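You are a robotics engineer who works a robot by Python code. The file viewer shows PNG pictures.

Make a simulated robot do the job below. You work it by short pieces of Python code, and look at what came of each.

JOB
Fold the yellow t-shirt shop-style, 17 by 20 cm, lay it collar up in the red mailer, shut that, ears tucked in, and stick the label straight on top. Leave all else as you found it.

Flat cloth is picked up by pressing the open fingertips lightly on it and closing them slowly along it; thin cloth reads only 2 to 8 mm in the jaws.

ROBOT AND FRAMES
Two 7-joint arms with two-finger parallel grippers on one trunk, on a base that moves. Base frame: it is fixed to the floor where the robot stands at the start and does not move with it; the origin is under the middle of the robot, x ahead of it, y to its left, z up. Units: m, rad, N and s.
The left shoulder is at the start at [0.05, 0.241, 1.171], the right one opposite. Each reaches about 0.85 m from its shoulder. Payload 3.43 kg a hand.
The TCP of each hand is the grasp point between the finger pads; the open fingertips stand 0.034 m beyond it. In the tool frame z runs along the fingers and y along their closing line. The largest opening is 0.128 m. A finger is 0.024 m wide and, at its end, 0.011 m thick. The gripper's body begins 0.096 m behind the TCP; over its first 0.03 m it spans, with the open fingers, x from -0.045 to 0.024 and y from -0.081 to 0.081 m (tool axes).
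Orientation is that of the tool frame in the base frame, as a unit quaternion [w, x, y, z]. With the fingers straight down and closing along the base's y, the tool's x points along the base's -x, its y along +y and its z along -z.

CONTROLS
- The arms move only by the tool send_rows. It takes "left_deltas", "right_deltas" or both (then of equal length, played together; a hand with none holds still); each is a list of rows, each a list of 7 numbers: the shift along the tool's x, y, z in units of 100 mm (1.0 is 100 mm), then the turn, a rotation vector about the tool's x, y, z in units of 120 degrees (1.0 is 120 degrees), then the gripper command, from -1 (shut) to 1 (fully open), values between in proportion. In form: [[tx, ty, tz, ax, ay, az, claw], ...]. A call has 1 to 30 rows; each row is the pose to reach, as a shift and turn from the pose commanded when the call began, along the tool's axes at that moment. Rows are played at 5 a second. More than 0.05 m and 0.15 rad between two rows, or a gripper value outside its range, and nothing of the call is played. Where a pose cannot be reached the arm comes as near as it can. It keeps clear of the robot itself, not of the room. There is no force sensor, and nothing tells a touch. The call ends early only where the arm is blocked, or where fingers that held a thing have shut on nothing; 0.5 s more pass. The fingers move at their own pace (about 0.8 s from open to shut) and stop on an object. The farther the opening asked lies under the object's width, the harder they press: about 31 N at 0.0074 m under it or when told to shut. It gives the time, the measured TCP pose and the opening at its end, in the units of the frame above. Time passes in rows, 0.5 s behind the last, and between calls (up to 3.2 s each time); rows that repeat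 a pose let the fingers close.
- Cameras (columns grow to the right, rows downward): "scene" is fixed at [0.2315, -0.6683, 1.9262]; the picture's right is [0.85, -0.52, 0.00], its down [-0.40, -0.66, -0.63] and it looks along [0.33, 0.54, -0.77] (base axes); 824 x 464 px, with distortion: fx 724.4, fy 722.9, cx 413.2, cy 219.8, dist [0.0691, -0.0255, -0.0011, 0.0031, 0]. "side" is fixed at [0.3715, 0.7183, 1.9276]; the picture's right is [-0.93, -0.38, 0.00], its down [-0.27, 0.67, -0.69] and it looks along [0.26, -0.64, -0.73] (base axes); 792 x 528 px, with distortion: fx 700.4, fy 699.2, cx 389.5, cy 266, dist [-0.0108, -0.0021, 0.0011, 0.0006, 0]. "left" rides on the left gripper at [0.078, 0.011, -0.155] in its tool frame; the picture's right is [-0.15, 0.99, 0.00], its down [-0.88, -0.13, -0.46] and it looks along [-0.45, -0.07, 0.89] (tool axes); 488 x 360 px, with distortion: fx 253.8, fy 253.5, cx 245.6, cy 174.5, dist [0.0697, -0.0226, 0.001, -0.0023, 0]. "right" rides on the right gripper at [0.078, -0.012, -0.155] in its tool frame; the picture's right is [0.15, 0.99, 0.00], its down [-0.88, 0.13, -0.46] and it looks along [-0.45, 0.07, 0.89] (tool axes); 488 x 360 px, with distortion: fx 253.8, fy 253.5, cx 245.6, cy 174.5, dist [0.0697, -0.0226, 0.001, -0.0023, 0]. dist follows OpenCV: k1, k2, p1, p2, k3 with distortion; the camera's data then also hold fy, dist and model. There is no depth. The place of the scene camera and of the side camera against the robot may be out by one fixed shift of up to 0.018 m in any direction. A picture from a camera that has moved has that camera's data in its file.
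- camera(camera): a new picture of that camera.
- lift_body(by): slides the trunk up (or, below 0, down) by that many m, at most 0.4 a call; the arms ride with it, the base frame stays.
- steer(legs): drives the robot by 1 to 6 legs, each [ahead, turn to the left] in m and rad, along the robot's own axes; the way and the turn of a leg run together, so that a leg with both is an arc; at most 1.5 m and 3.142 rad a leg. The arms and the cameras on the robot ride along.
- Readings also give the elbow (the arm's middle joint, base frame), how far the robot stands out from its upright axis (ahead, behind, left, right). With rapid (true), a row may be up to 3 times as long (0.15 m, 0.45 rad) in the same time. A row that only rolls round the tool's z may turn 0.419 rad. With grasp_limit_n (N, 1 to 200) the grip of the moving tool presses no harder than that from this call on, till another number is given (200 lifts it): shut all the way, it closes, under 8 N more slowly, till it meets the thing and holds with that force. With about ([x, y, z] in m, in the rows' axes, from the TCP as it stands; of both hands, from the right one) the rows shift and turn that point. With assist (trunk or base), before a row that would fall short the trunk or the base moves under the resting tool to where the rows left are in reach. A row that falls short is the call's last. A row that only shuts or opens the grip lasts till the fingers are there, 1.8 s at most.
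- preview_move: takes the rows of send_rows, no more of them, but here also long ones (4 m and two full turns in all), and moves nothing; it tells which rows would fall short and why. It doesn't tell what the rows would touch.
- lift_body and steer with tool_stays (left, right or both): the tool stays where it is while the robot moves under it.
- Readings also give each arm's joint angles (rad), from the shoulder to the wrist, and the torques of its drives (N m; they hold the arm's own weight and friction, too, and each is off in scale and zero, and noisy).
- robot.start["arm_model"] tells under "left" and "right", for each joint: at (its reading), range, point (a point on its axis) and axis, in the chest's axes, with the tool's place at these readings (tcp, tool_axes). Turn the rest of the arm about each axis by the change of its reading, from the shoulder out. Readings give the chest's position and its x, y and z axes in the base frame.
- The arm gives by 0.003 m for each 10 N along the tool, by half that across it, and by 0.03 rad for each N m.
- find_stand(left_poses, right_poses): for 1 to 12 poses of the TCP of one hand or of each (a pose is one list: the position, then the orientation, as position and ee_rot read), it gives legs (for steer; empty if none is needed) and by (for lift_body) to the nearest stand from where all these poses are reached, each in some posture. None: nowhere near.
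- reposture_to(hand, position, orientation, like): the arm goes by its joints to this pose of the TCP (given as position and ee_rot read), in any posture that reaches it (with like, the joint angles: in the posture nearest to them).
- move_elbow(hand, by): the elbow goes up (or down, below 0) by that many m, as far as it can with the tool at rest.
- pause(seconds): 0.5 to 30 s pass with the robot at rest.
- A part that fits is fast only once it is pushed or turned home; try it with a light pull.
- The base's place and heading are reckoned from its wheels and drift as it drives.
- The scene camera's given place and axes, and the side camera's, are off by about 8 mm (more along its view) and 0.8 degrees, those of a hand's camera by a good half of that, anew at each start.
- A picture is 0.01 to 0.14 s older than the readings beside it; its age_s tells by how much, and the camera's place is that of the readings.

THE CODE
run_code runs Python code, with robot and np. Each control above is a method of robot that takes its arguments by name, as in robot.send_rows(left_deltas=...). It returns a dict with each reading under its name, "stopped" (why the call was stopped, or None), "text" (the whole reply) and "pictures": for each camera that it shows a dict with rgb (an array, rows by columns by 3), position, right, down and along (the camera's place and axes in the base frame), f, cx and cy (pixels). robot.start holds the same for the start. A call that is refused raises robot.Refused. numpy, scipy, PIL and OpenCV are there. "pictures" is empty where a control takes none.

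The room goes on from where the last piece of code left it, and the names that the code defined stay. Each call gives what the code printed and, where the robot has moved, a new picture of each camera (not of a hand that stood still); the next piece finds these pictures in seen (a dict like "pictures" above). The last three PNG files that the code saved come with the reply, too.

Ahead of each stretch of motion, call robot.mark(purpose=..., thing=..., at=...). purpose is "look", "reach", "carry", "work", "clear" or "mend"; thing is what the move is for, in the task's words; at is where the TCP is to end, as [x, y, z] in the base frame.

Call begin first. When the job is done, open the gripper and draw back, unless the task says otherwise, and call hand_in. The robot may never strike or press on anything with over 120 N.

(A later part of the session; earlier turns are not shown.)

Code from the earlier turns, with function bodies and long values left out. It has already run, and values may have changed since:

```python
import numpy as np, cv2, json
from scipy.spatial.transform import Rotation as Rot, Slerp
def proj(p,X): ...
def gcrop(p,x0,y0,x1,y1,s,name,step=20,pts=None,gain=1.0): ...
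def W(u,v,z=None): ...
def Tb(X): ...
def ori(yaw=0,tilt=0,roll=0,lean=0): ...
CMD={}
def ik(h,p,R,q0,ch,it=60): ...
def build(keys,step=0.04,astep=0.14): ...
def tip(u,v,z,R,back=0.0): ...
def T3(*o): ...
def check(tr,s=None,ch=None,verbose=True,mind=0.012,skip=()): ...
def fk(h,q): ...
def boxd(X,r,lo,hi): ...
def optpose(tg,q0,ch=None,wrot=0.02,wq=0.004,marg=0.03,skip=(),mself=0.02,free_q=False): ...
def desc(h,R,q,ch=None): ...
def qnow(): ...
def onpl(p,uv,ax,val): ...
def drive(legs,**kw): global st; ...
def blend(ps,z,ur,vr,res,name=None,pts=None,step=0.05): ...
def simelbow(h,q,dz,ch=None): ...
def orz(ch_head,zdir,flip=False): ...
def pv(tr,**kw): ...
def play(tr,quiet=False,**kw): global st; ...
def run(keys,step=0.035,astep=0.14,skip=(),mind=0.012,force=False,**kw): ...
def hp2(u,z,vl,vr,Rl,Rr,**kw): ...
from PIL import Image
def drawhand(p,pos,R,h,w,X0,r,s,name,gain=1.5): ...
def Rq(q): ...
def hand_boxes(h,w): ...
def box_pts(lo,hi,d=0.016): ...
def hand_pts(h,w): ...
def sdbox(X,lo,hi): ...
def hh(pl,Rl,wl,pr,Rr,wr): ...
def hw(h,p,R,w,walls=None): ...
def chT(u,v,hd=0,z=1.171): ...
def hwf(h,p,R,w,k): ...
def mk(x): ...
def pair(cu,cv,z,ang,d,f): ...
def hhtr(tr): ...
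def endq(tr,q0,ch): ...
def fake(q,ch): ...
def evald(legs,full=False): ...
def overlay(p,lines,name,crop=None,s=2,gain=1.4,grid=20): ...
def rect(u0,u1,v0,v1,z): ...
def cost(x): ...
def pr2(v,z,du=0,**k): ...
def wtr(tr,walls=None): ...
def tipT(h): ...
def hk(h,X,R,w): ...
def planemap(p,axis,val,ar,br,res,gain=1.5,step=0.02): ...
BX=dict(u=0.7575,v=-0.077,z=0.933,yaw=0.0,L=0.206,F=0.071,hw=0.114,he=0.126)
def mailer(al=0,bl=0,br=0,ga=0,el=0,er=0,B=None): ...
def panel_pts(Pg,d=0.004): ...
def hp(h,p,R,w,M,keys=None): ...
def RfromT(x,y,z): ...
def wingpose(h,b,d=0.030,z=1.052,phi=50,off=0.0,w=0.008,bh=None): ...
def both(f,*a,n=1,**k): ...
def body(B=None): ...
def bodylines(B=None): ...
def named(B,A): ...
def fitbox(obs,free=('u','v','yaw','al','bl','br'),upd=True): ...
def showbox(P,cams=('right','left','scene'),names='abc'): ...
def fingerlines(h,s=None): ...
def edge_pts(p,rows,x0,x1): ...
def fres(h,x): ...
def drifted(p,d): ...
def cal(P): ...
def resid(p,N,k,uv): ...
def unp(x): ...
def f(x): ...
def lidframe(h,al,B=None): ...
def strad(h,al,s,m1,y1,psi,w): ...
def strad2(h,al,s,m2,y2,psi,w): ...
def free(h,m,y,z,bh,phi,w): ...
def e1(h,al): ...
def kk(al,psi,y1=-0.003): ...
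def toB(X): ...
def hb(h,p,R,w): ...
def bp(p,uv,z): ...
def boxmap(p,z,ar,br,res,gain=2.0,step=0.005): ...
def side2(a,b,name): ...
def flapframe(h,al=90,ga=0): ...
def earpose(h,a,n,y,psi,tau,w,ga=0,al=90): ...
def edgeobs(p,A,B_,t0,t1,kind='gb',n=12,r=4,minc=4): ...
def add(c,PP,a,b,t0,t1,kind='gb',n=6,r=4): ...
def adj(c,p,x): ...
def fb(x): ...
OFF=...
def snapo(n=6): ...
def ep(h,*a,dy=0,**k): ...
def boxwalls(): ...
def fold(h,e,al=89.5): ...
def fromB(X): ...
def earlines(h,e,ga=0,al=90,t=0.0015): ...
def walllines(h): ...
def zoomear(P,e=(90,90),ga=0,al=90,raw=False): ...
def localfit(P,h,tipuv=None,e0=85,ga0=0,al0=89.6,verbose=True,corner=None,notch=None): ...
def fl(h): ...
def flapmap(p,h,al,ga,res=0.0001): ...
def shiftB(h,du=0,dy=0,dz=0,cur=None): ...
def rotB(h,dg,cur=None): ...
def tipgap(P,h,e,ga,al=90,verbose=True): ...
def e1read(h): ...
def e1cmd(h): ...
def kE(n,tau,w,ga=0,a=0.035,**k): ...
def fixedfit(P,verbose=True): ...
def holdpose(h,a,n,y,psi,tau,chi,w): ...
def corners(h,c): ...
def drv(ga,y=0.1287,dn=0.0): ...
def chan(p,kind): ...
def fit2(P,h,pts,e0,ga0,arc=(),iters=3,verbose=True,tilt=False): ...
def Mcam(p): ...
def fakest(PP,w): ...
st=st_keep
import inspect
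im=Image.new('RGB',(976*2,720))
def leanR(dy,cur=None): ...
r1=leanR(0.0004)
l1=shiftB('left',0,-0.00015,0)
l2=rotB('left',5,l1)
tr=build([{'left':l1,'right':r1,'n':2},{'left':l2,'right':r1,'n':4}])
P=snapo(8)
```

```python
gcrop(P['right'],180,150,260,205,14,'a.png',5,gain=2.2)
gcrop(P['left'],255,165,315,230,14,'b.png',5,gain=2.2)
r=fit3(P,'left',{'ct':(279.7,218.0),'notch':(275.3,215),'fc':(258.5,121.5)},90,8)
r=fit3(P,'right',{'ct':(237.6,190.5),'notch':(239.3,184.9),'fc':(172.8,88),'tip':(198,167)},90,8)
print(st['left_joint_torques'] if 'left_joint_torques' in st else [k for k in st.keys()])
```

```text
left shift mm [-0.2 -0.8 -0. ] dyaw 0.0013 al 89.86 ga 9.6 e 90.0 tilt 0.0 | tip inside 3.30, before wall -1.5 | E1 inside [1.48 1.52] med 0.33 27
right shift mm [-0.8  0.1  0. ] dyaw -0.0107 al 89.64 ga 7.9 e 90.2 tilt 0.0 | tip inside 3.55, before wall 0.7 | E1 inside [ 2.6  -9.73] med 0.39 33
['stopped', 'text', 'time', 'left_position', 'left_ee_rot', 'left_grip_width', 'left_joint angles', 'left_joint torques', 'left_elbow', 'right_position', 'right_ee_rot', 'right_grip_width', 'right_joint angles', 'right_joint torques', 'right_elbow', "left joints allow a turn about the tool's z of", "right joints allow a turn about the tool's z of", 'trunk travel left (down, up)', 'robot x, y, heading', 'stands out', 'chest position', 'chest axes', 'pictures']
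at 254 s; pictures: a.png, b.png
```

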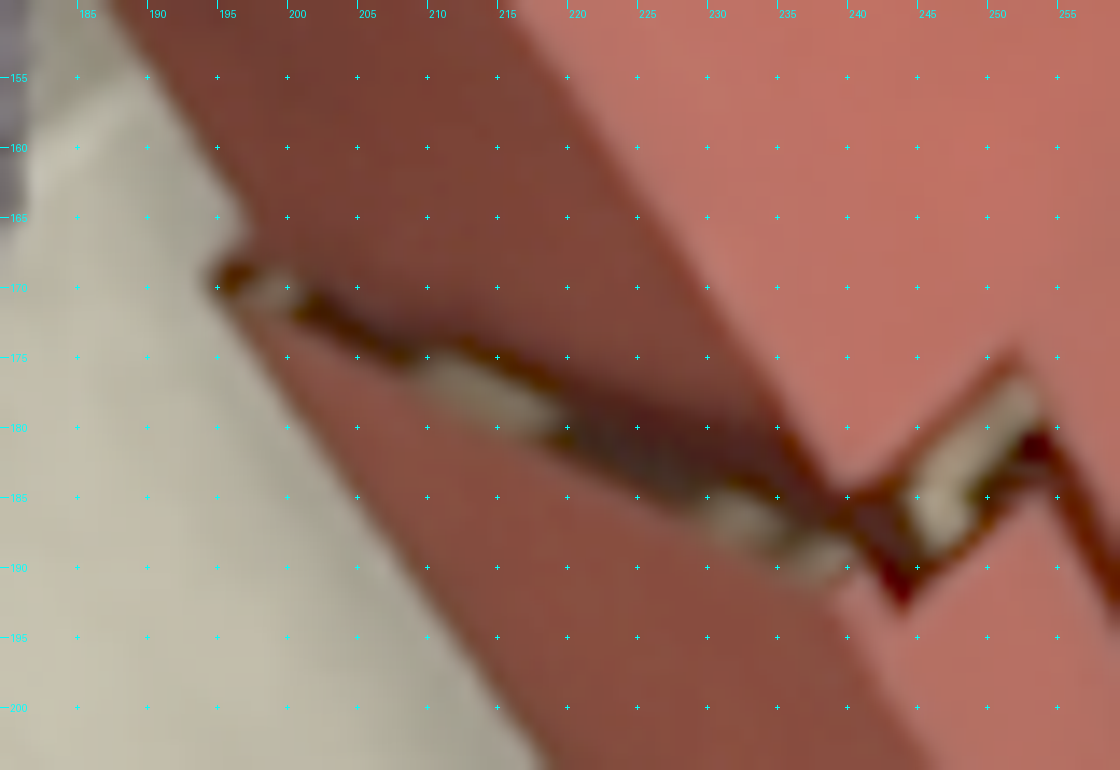

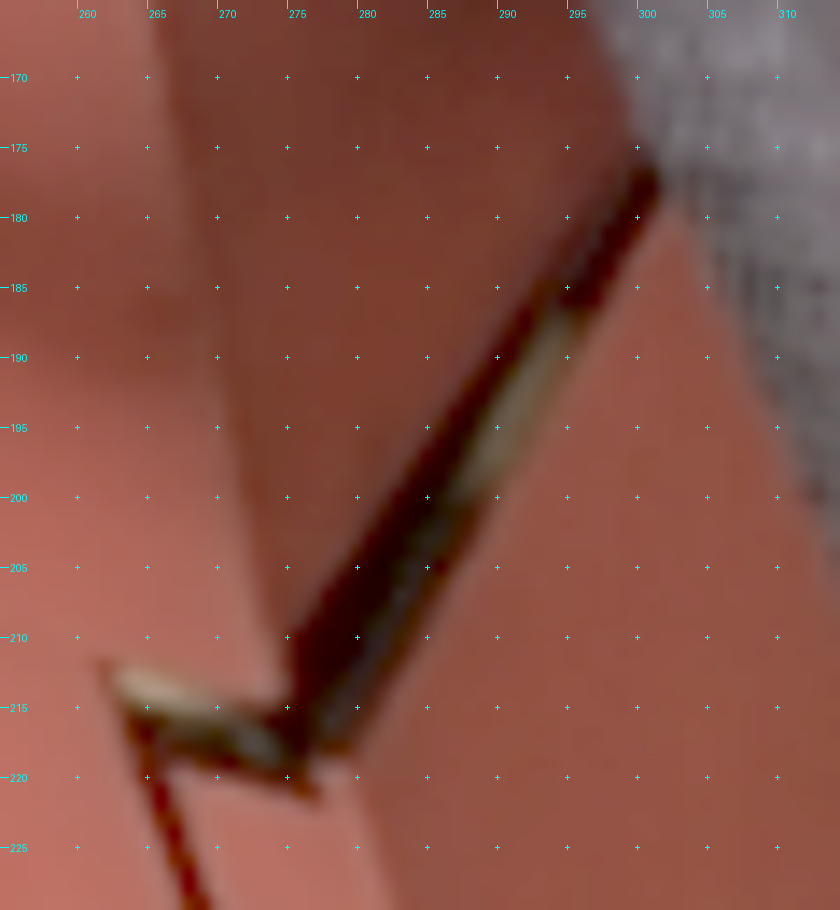

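```python
P0=P
r1=leanR(0.0006)
tr=build([{'right':r1,'n':3}])
play(tr)
print(e1read('left'),e1read('right'))
P=snapo(8)
gcrop(P['right'],150,80,290,230,7,'a.png',10,gain=1.8)
gcrop(P['right'],180,150,260,205,14,'b.png',5,gain=2.2)
```

```text
left T [0.488  0.0376 0.9353] err [ 0.0001 -0.0002  0.0022] rot 0.008 w 0.0802 elbowT [0.282 0.409 1.203] q [ 1.8   1.01 -2.    2.08 -1.37  0.7  -2.34]
right T [ 0.5171 -0.1972  0.9381] err [ 0.0012 -0.001   0.004 ] rot 0.018 w 0.1008 elbowT [ 0.303 -0.569  1.18 ] q [ 1.65  0.96 -1.81  1.94 -1.29  0.79 -1.66]
t 255.0 chestT [ 0.057 -0.086  1.17 ] stopped None
[[-0.2427  0.1289  0.8833]
 [-0.2194  0.1287  0.8891]
 [-0.2538  0.0621  0.9264]
 [-0.2305  0.062   0.9322]] [[-0.2433 -0.1275  0.8863]
 [-0.2233 -0.1395  0.8803]
 [-0.1885 -0.064   0.9422]
 [-0.1686 -0.0759  0.9362]]
at 255 s; pictures: scene, side, a.png, b.png
```

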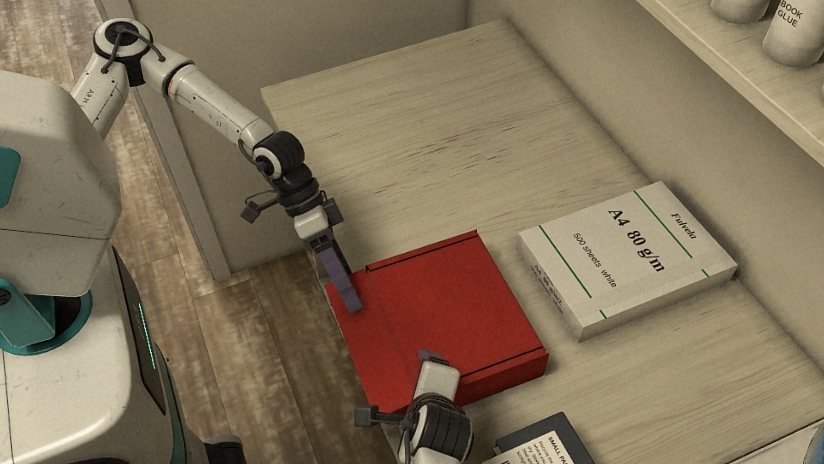

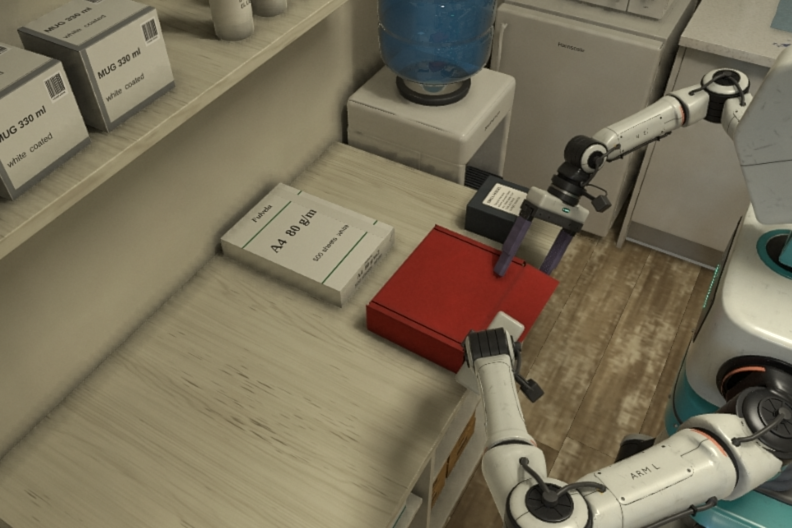

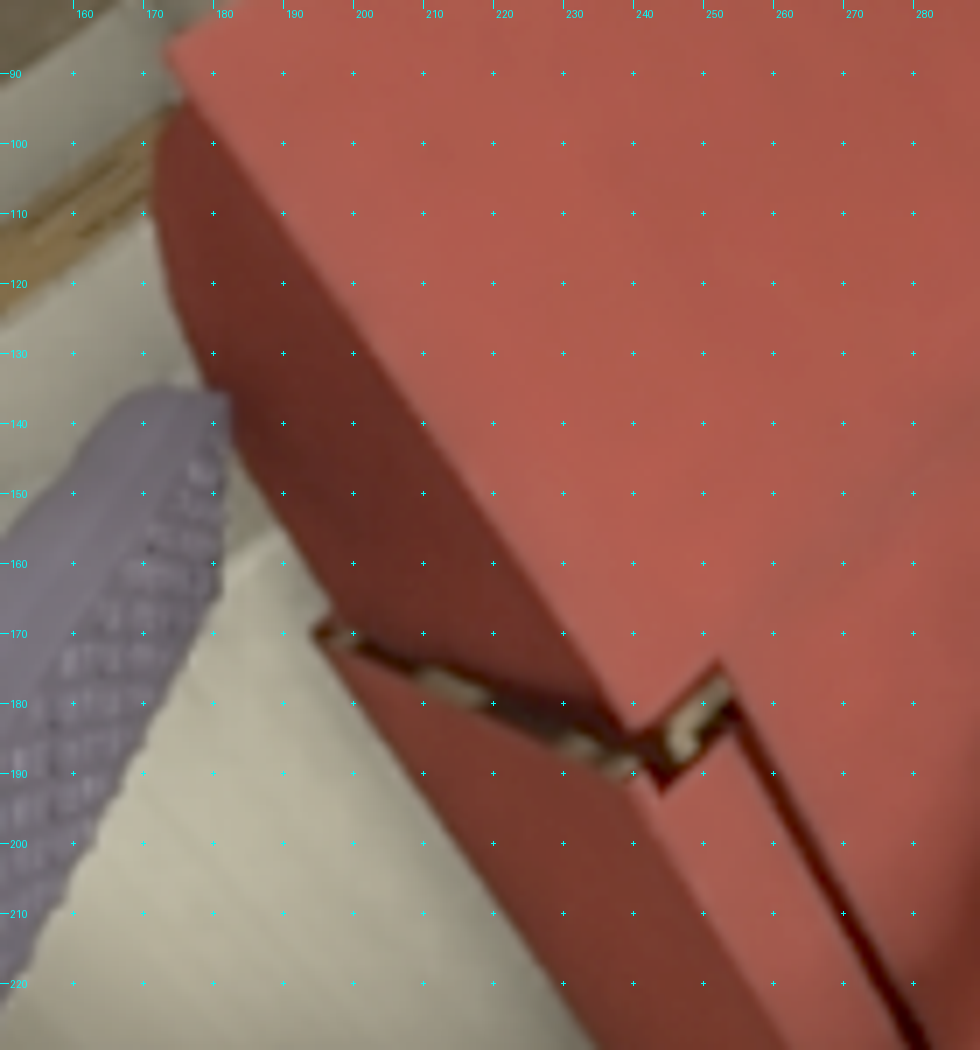

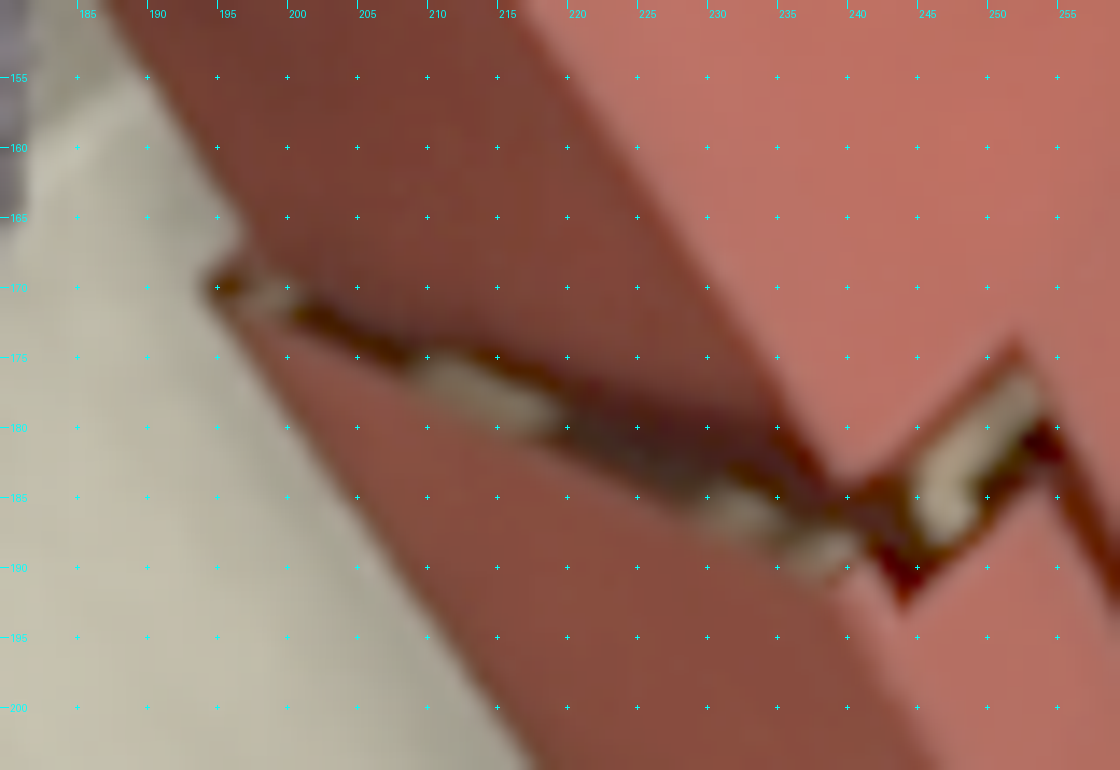

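```python
P0=P
l2=rotB('left',3)
tr=build([{'left':l2,'n':3}])
play(tr)
print(e1read('left'),e1read('right'))
P=snapo(8)
gcrop(P['right'],150,80,290,230,7,'a.png',10,gain=1.8)
gcrop(P['right'],180,150,260,205,14,'b.png',5,gain=2.2)
gcrop(P['left'],255,165,315,230,14,'c.png',5,gain=2.2)
```

```text
left T [0.4877 0.0378 0.9341] err [-0.0001 -0.      0.003 ] rot 0.007 w 0.0808 elbowT [0.277 0.414 1.202] q [ 1.8   1.03 -2.01  2.12 -1.46  0.66 -2.3 ]
right T [ 0.517  -0.1972  0.9381] err [ 0.0011 -0.001   0.004 ] rot 0.017 w 0.1008 elbowT [ 0.303 -0.569  1.18 ] q [ 1.65  0.96 -1.81  1.94 -1.29  0.79 -1.66]
t 255.9 chestT [ 0.057 -0.086  1.17 ] stopped None
[[-0.2399  0.1293  0.8821]
 [-0.217   0.1291  0.8892]
 [-0.2537  0.0621  0.9247]
 [-0.2307  0.0619  0.9319]] [[-0.2433 -0.1278  0.8863]
 [-0.2233 -0.1397  0.8804]
 [-0.1887 -0.064   0.942 ]
 [-0.1687 -0.0759  0.9361]]
at 256 s; pictures: scene, left, side, a.png, b.png, c.png
```

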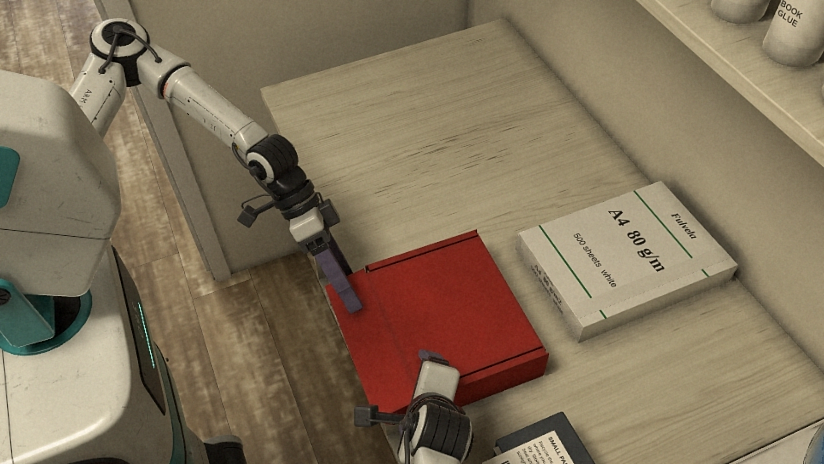

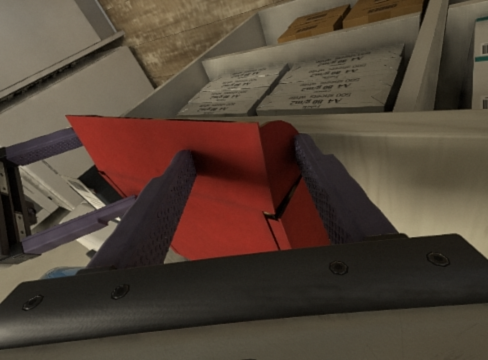

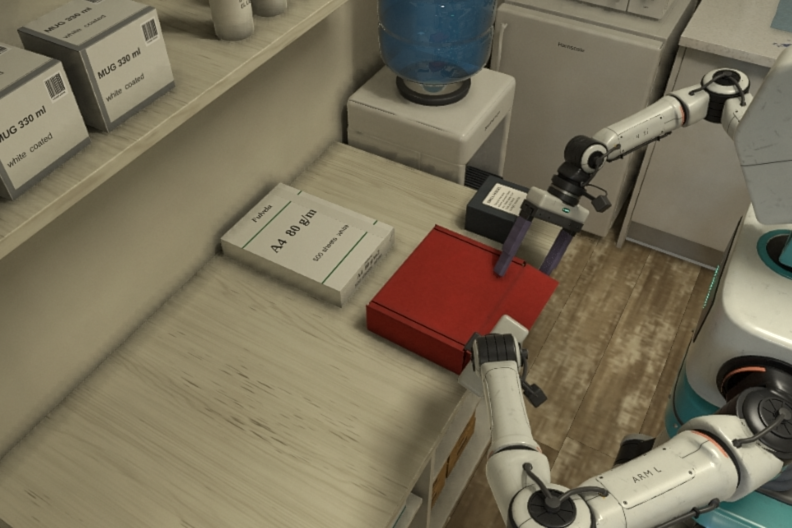

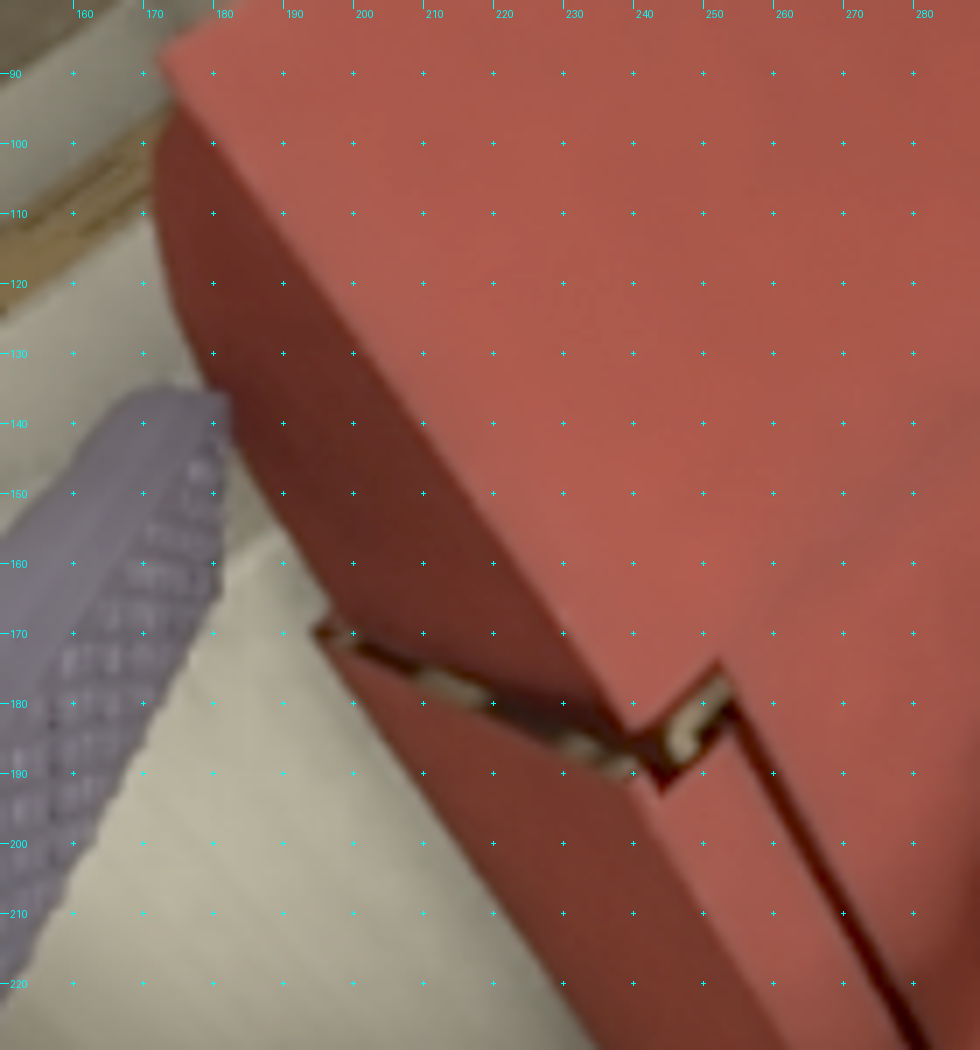

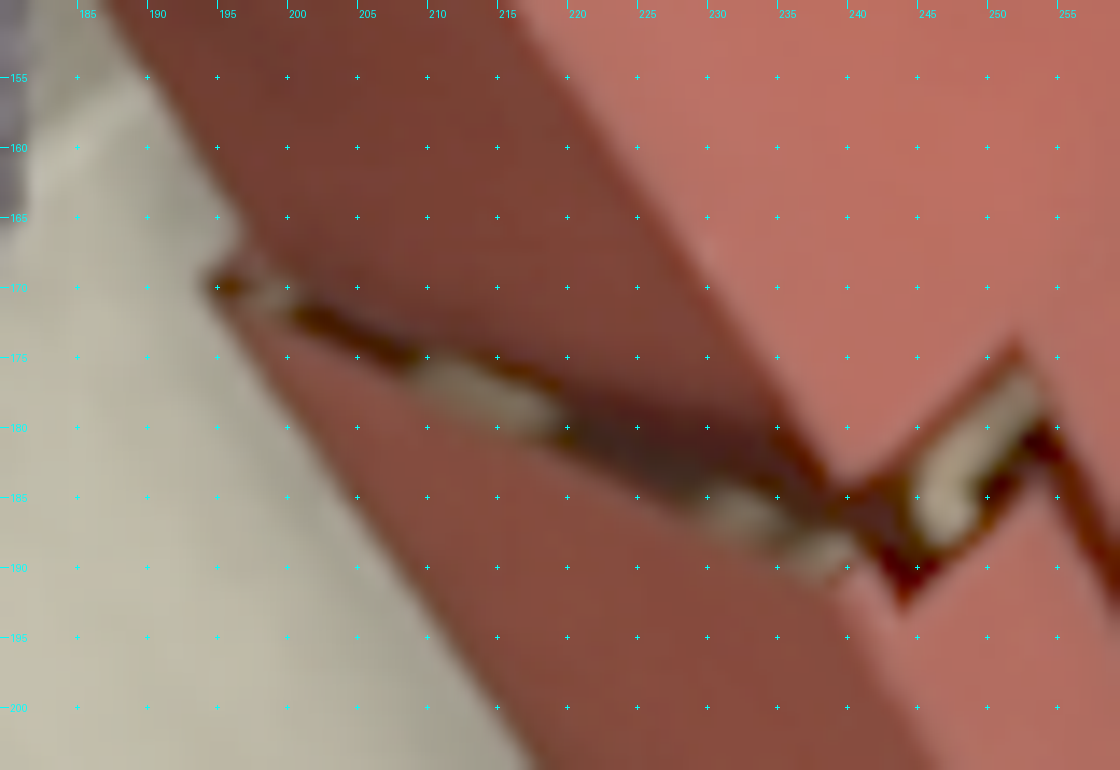

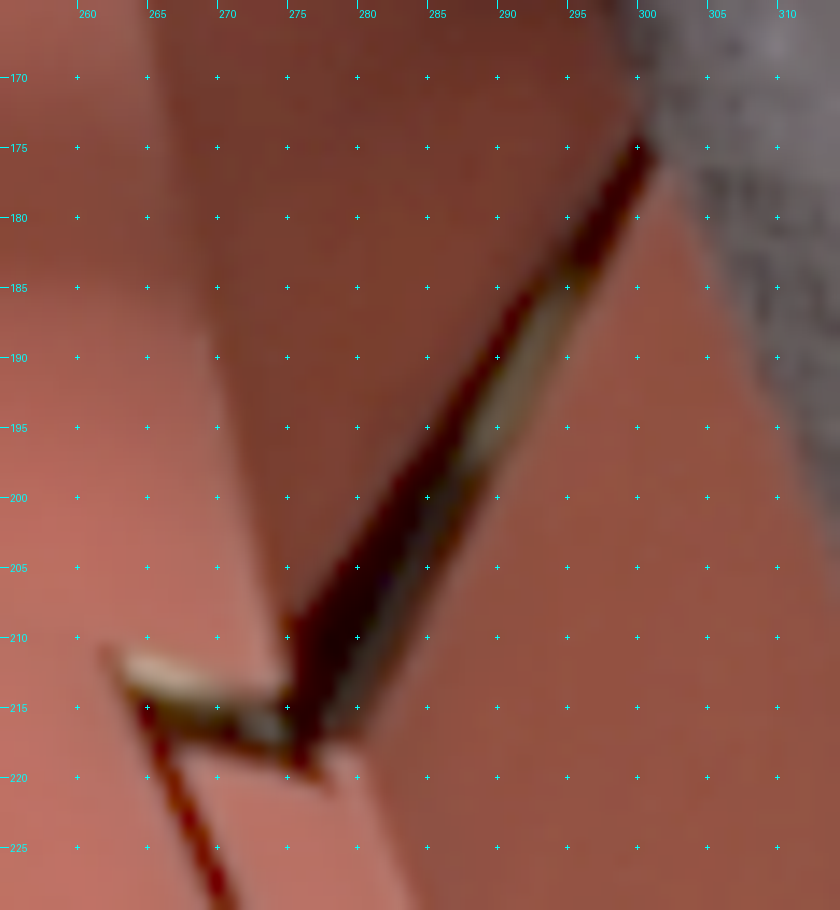

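```python
import cv2
from scipy import ndimage as ndi, optimize as opt
def redness(p):
    a=p['rgb'].astype(float); return (a[...,0]-0.5*(a[...,1]+a[...,2]))
def edgepts(img,a,b,n=12,r=4):
    a=np.array(a,float);b=np.array(b,float);t=(b-a)/np.linalg.norm(b-a);nn=np.array([-t[1],t[0]]);out=[]
    for s in np.linspace(0,1,n):
        c=a+s*(b-a); d=np.arange(-r,r+.01,.25); pr=np.mean([ndi.map_coordinates(img,[c[1]+d*nn[1]+k*t[1],c[0]+d*nn[0]+k*t[0]],order=1) for k in (-1,0,1)],0)
        g=np.abs(np.gradient(pr)); g=np.clip(g-0.3*g.max(),0,None); out.append(c+nn*(g@d/g.sum()))
    return np.array(out)
def gam_from(p,uv):
    # flap angle of each front-edge pixel: ray meets the cylinder of radius F round the flap hinge
    res=[]
    for q in uv:
        def f(x):
            H,A,N,Y=flapframe('left',89.7,x[0]); X=H+BX['F']*A-0.0015*N+x[1]*Y
            return proj(p,np.array([W(*X)]))[0]-q
        r=opt.least_squares(f,[10,0.0],x_scale=[10,.1]); res.append(r.x)
    return np.array(res)
for nm,Q in (('before',P0),('now',P)):
    e=edgepts(redness(Q['left']),(75,115),(250,122),10); g=gam_from(Q['left'],e); print(nm,'left cam',np.round(g[:,0],1),np.round(g[:,1],2))
    e=edgepts(redness(Q['right']),(180,84),(295,5),8); g=gam_from(Q['right'],e); print(nm,'right cam',np.round(g[:,0],1),np.round(g[:,1],2),np.round(e[[0,-1]],2))
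    e=edgepts(redness(Q['right']),(180,99),(232,176),6); print('  crease',np.round(e,2).tolist())
d=np.clip(128+4*(P['right']['rgb'].astype(float)-P0['right']['rgb']*P['right']['rgb'].mean()/P0['right']['rgb'].mean()),0,255).astype(np.uint8)
Image.fromarray(d).resize((976*3//2,720*3//2),Image.BICUBIC).save('a.png')
```

```text
before left cam [11.4 11.5 11.6 11.5 11.6 11.5 11.3 11.4 11.4 11.8] [-0.1  -0.06 -0.03  0.    0.03  0.05  0.07  0.09  0.11  0.12]
before right cam [9.4 9.4 9.4 9.4 9.4 9.4 9.4 9.4] [-0.12 -0.11 -0.1  -0.08 -0.07 -0.05 -0.04 -0.02] [[178.85  82.33]
 [295.08   5.12]]
  crease [[181.07, 98.28], [191.69, 113.53], [202.43, 128.7], [213.13, 143.89], [223.62, 159.23], [233.97, 174.67]]
now left cam [13.  13.2 13.  13.1 13.  12.8 12.7 12.7 12.7 12.9] [-0.1  -0.06 -0.03  0.    0.03  0.05  0.07  0.09  0.11  0.12]
now right cam [9.5 9.5 9.5 9.5 9.5 9.5 9.5 9.5] [-0.12 -0.11 -0.1  -0.08 -0.07 -0.05 -0.04 -0.02] [[178.95  82.48]
 [295.13   5.19]]
  crease [[180.05, 98.97], [190.98, 114.01], [201.92, 129.04], [212.74, 144.16], [223.38, 159.4], [233.88, 174.73]]
at 256 s; pictures: a.png
```

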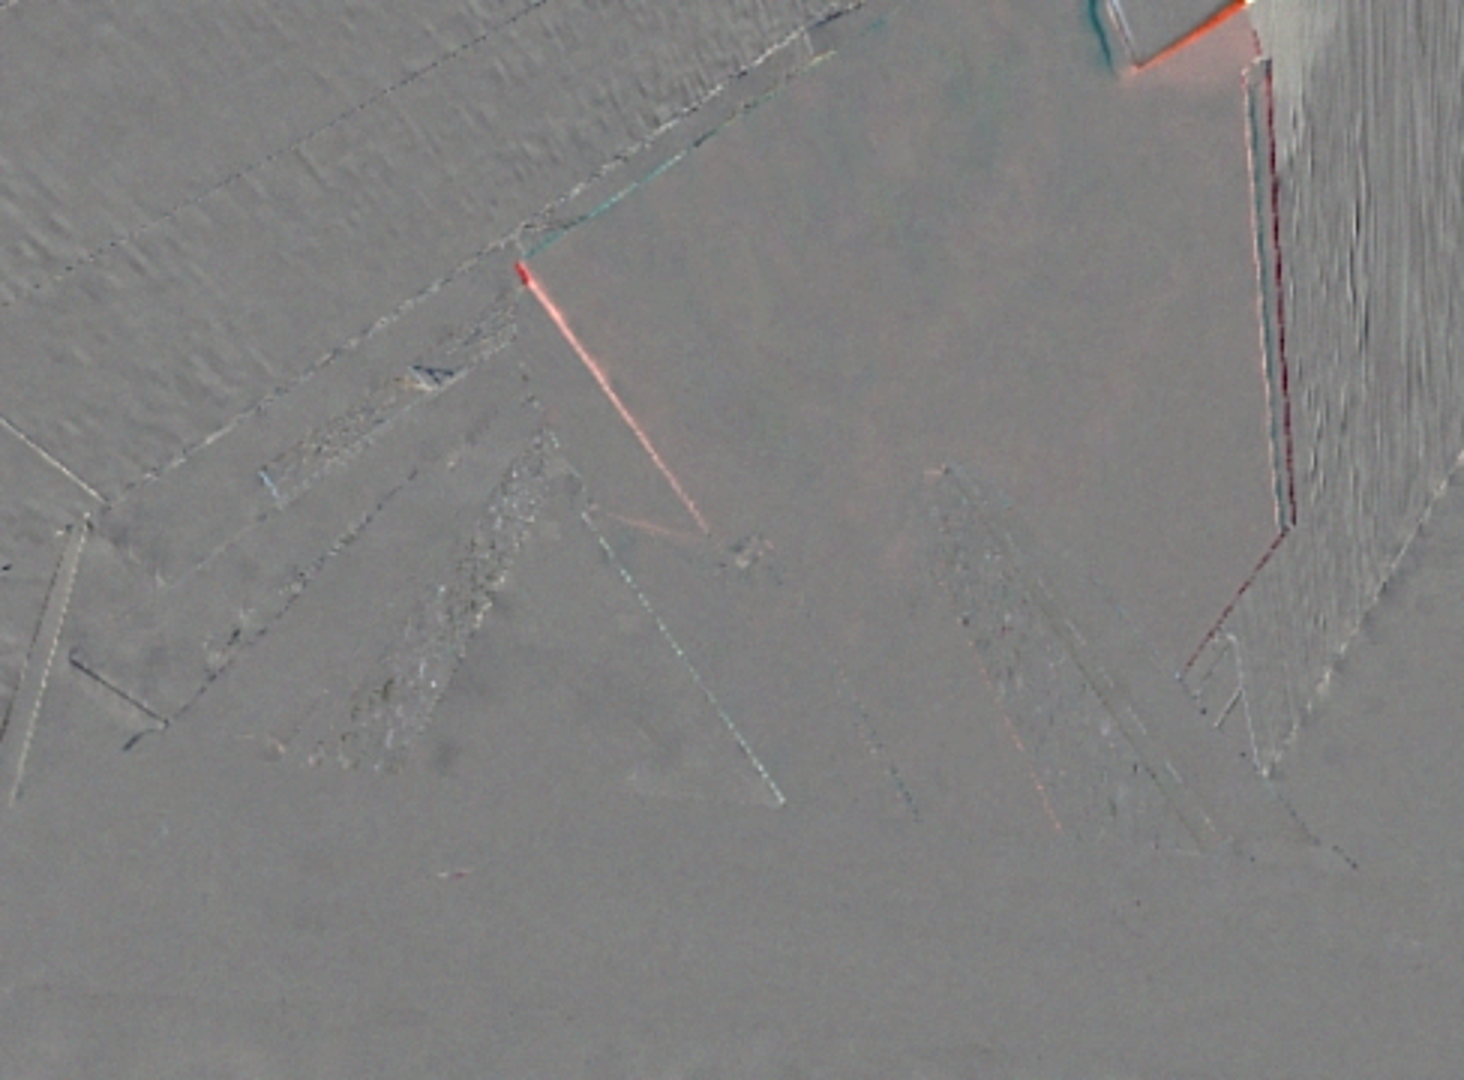

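```python
P0=P
r1=leanR(-0.0008); l2=rotB('left',5)
tr=build([{'left':l2,'right':r1,'n':4}])
play(tr)
print(e1read('left'),e1read('right'))
P=snapo(8)
e=edgepts(redness(P['left']),(75,115),(250,122),10); g=gam_from(P['left'],e); print('left cam',np.round(g[:,0],1))
gcrop(P['right'],150,80,290,230,7,'a.png',10,gain=1.8)
gcrop(P['right'],180,150,260,205,14,'b.png',5,gain=2.2)
gcrop(P['left'],255,165,315,230,14,'c.png',5,gain=2.2)
```

```text
left T [0.4877 0.0379 0.9315] err [-0.0003  0.0001  0.0038] rot 0.009 w 0.0808 elbowT [0.271 0.418 1.198] q [ 1.79  1.06 -2.04  2.17 -1.63  0.6  -2.22]
right T [ 0.5168 -0.1968  0.9391] err [ 0.0009 -0.0006  0.0043] rot 0.016 w 0.1008 elbowT [ 0.305 -0.568  1.183] q [ 1.66  0.95 -1.82  1.94 -1.3   0.8  -1.63]
t 257.0 chestT [ 0.057 -0.086  1.17 ] stopped None
[[-0.2355  0.1293  0.88  ]
 [-0.2132  0.1292  0.8891]
 [-0.2528  0.0621  0.9214]
 [-0.2306  0.062   0.9305]] [[-0.2437 -0.1279  0.8875]
 [-0.2238 -0.1401  0.8817]
 [-0.1885 -0.0637  0.9421]
 [-0.1686 -0.0758  0.9363]]
left cam [17.  17.2 16.8 16.6 16.7 16.3 16.4 16.5 16.5 16.6]
at 257 s; pictures: scene, left, side, a.png, b.png, c.png
```

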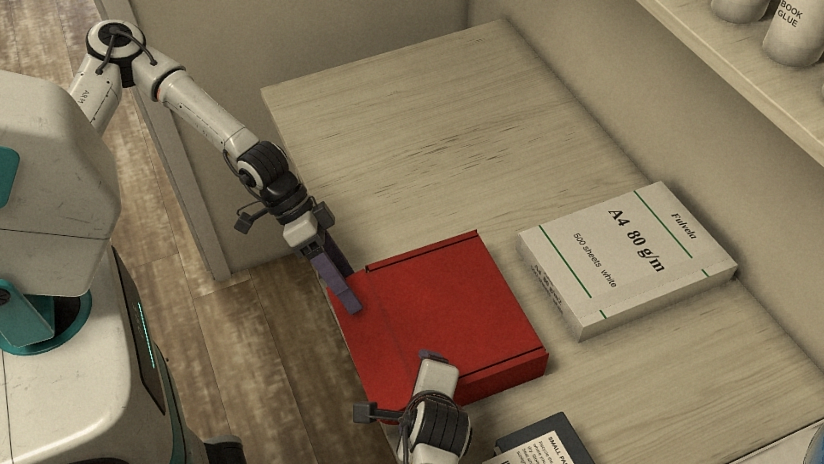

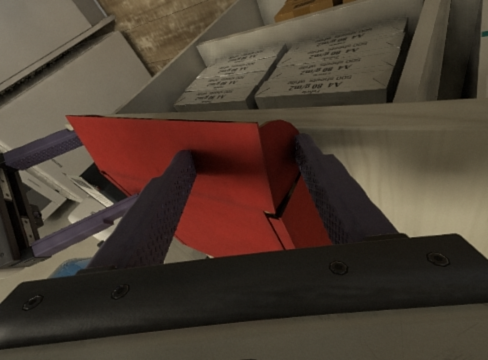

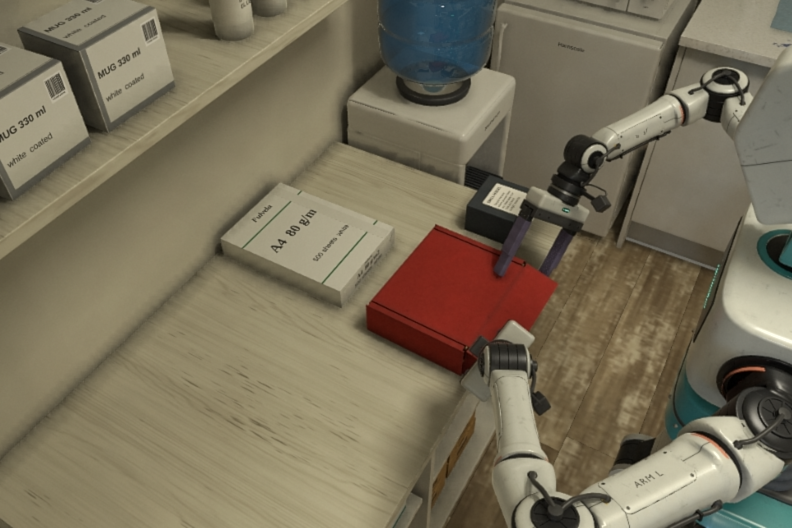

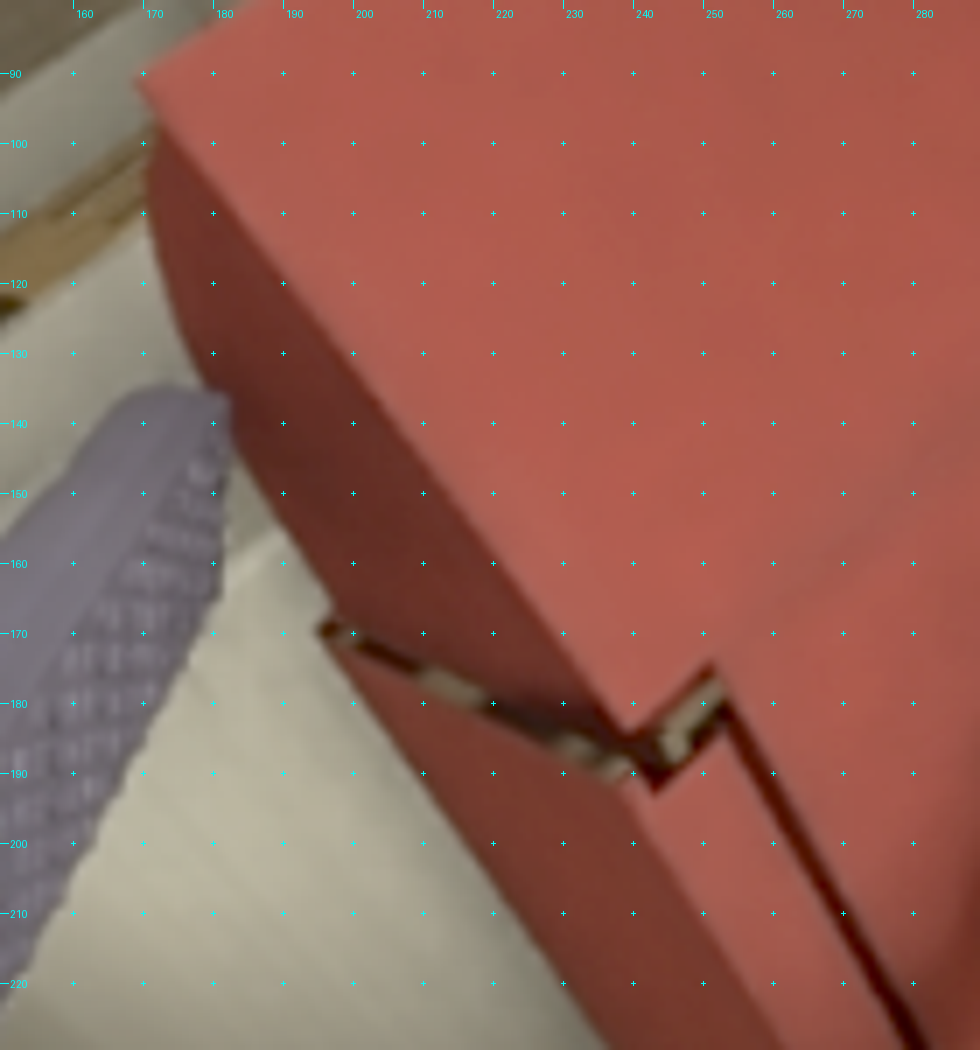

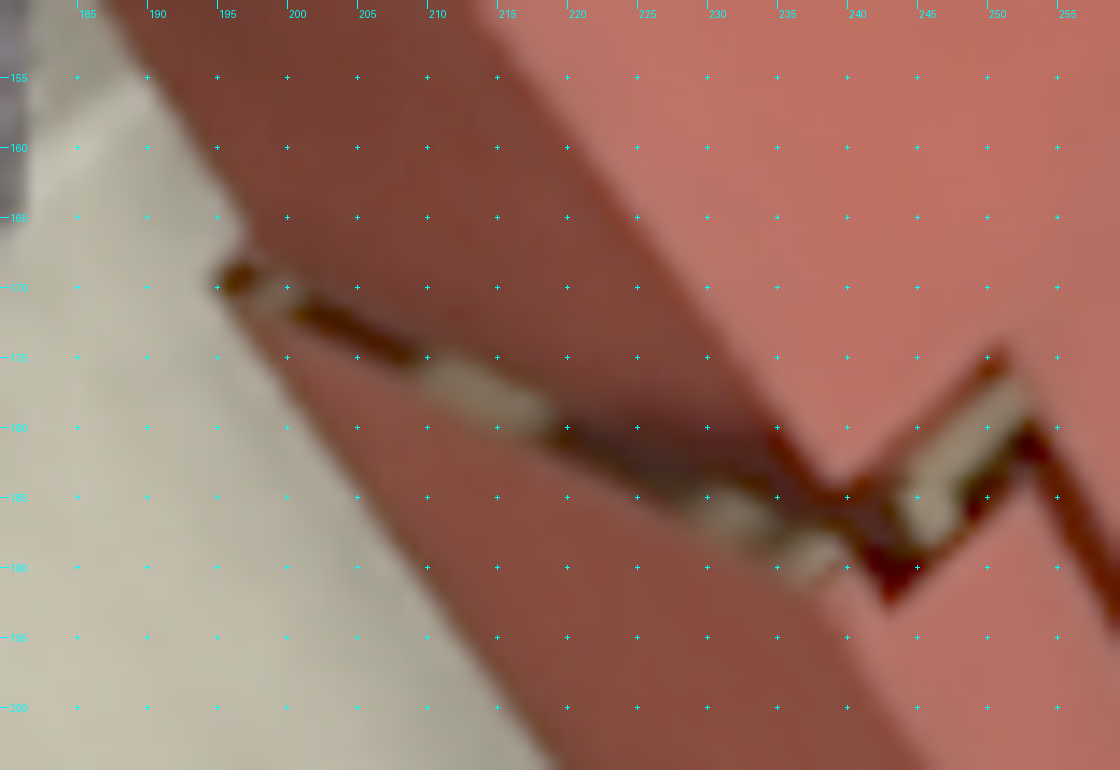

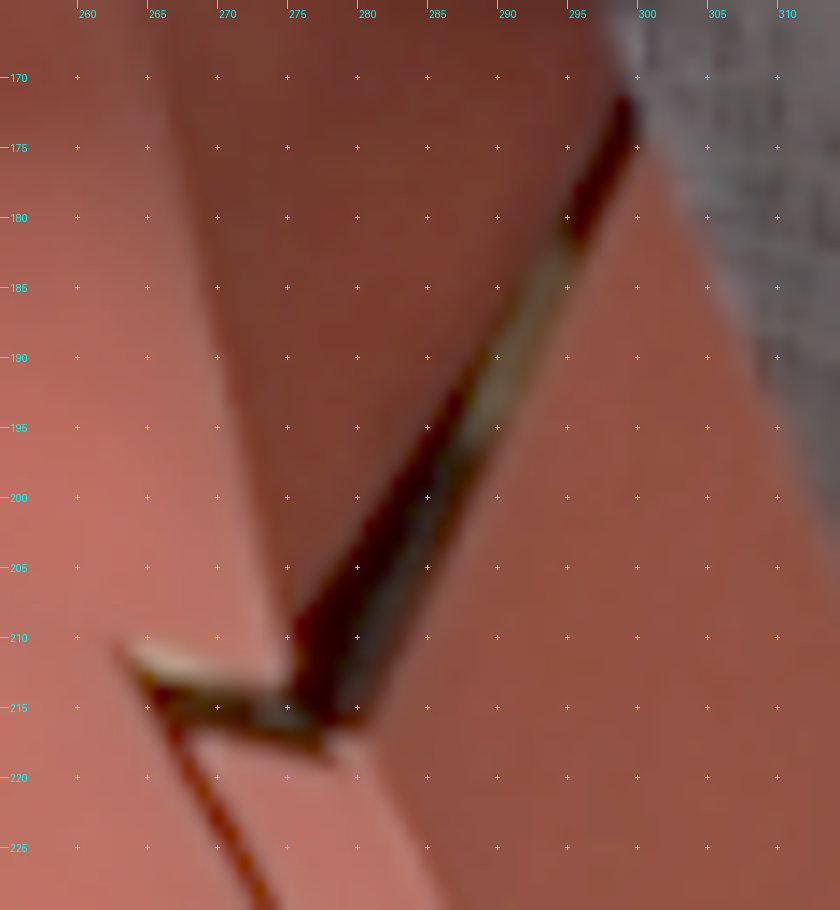

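```python
def swingL(dpsi,ga,cur=None):
    p,R,w=cur or CMD['left']; H,A,N,Y=flapframe('left',90,ga); c=p+R.apply([0.012,-w/2,0.034]); Q=Rot.from_rotvec(W(*A)*np.radians(dpsi))
    return (c+Q.apply(p-c),Q*R,w)
def cornersB(h,pose):
    p,R,w=pose; sg=1 if h=='left' else -1
    return np.array([toB(Tb(p+W(*OFF[h])+R.apply([x,y*sg*w/2,.034]))) for y in (1,-1) for x in (.012,-.012)])
print(cornersB('left',CMD['left']))
for s in (13,-13): print(s,cornersB('left',swingL(s,19)))
for h in ('left','right'):
    p,R,w=CMD[h]; Rm=Rq(st[h+'_ee_rot']); print(h,'rot err',Tb((Rm*R.inv()).as_rotvec()),'tool axes T',np.round([Tb(a) for a in R.as_matrix().T],2).tolist(), st[h+'_joint torques'])
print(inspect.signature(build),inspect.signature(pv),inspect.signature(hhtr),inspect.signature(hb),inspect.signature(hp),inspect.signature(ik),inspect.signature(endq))
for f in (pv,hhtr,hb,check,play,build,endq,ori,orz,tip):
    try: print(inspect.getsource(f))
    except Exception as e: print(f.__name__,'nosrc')
```

```text
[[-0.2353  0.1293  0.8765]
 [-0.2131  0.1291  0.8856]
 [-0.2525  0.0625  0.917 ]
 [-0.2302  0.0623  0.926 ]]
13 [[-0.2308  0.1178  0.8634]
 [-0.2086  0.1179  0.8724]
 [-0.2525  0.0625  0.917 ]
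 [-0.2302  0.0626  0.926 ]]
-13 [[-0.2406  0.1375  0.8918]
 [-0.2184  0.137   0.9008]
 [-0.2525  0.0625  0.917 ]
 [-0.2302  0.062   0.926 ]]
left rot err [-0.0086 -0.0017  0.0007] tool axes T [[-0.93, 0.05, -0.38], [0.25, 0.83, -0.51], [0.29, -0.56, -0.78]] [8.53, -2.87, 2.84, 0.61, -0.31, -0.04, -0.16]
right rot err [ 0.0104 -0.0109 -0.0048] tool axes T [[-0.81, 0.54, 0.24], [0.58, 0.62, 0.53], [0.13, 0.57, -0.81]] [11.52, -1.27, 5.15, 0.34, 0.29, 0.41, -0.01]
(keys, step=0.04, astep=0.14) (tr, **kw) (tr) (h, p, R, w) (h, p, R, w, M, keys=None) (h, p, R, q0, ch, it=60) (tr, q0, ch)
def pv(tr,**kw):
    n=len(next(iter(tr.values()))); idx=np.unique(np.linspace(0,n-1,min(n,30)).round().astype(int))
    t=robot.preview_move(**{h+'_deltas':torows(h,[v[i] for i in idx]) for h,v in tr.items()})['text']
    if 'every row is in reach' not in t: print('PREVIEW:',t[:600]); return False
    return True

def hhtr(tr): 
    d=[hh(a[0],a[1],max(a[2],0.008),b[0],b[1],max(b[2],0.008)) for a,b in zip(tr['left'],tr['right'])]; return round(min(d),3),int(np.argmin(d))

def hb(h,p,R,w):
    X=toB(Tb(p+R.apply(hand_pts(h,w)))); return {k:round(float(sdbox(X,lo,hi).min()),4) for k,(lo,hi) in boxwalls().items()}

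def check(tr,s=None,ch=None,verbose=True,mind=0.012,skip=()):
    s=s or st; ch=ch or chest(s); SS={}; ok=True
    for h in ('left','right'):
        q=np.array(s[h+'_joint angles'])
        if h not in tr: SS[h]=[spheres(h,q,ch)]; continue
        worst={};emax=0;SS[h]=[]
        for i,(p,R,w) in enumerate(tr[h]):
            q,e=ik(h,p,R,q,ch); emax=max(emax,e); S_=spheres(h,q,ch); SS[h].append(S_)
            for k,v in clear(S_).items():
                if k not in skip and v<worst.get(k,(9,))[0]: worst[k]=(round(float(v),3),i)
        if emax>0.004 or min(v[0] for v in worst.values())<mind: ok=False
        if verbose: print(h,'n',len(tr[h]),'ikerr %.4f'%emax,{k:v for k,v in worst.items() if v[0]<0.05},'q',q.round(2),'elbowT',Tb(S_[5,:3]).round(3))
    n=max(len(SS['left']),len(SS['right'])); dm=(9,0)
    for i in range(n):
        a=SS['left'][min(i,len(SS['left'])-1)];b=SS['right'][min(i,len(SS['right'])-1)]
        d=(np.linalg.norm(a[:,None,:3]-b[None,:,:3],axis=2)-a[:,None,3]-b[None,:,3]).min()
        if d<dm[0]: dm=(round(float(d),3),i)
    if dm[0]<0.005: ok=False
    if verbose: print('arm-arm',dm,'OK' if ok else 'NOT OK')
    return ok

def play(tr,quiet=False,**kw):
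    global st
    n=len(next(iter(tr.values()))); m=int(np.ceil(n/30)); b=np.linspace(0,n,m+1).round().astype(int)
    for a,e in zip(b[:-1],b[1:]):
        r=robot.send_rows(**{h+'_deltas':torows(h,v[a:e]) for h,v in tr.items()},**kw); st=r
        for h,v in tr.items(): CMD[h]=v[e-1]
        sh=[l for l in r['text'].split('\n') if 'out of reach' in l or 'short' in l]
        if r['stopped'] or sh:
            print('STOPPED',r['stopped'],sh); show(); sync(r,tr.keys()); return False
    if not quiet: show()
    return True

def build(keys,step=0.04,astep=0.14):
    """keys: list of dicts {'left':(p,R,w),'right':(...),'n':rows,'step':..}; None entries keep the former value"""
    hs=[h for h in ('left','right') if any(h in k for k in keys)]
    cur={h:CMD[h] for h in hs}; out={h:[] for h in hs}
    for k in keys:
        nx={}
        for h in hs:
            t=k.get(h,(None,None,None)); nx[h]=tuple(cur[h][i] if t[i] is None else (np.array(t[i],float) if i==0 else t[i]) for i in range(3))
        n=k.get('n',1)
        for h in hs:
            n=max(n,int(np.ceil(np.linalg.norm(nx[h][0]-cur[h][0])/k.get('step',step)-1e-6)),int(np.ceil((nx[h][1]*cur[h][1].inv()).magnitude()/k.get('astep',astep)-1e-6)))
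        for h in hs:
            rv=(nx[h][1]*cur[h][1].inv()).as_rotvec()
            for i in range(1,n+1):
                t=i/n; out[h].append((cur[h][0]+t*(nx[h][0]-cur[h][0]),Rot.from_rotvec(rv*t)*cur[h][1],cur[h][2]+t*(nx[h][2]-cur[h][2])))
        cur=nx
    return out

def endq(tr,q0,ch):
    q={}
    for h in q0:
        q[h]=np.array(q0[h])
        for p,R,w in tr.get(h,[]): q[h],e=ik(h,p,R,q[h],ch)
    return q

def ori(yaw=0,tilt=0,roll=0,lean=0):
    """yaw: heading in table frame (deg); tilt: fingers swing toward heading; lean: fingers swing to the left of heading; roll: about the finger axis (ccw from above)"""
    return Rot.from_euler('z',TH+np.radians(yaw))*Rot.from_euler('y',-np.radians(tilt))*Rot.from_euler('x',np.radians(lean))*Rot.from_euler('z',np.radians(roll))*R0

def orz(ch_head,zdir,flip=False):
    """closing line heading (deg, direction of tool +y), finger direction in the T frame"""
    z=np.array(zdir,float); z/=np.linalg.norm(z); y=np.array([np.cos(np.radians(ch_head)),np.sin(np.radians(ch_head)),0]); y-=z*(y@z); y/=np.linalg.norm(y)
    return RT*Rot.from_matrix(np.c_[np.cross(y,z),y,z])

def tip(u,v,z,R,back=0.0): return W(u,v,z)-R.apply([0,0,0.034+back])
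at 257 s; pictures: none, as the robot has not moved
```

```python
keys=[];cur=CMD['left'];g=19.0;rc=CMD['right']
for i,(dg,ds,dl) in enumerate([(1.5,-4.5,-0.002),(2.5,-4.5,-0.002),(3,-4,-0.001),(4,0,0),(4,0,0),(4,0,0),(4,0,0),(2,0,0)]):
    cur=rotB('left',dg,cur); g+=dg
    if ds: cur=swingL(ds,g,cur)
    if dl: rc=leanR(dl,rc)
    keys.append({'left':cur,'right':rc,'n':1})
tr=build(keys)
print(g,cornersB('left',cur)); print(hhtr(tr),[hb('left',*tr['left'][i]) for i in (2,-1)])
ok=check(tr,skip=('lid','box','table')); print(ok,pv(tr))
```

```text
44.0 [[-0.2206  0.1375  0.8805]
 [-0.2042  0.137   0.8981]
 [-0.242   0.0625  0.8984]
 [-0.2256  0.062   0.9159]]
(np.float64(0.118), 7) [{'lw': 0.0147, 'rw': 0.1697, 'fw': 0.0147, 'tab': 0.0251}, {'lw': 0.0068, 'rw': 0.1692, 'fw': 0.0068, 'tab': 0.0182}]
left n 8 ikerr 0.0000 {} q [ 1.61  0.99 -2.06  2.45 -2.83  0.94 -1.41] elbowT [0.29  0.406 1.168]
right n 8 ikerr 0.0001 {} q [ 1.72  0.89 -1.85  1.93 -1.36  0.89 -1.53] elbowT [ 0.318 -0.554  1.197]
arm-arm (0.195, 2) OK
True True
at 257 s; pictures: scene, side
```

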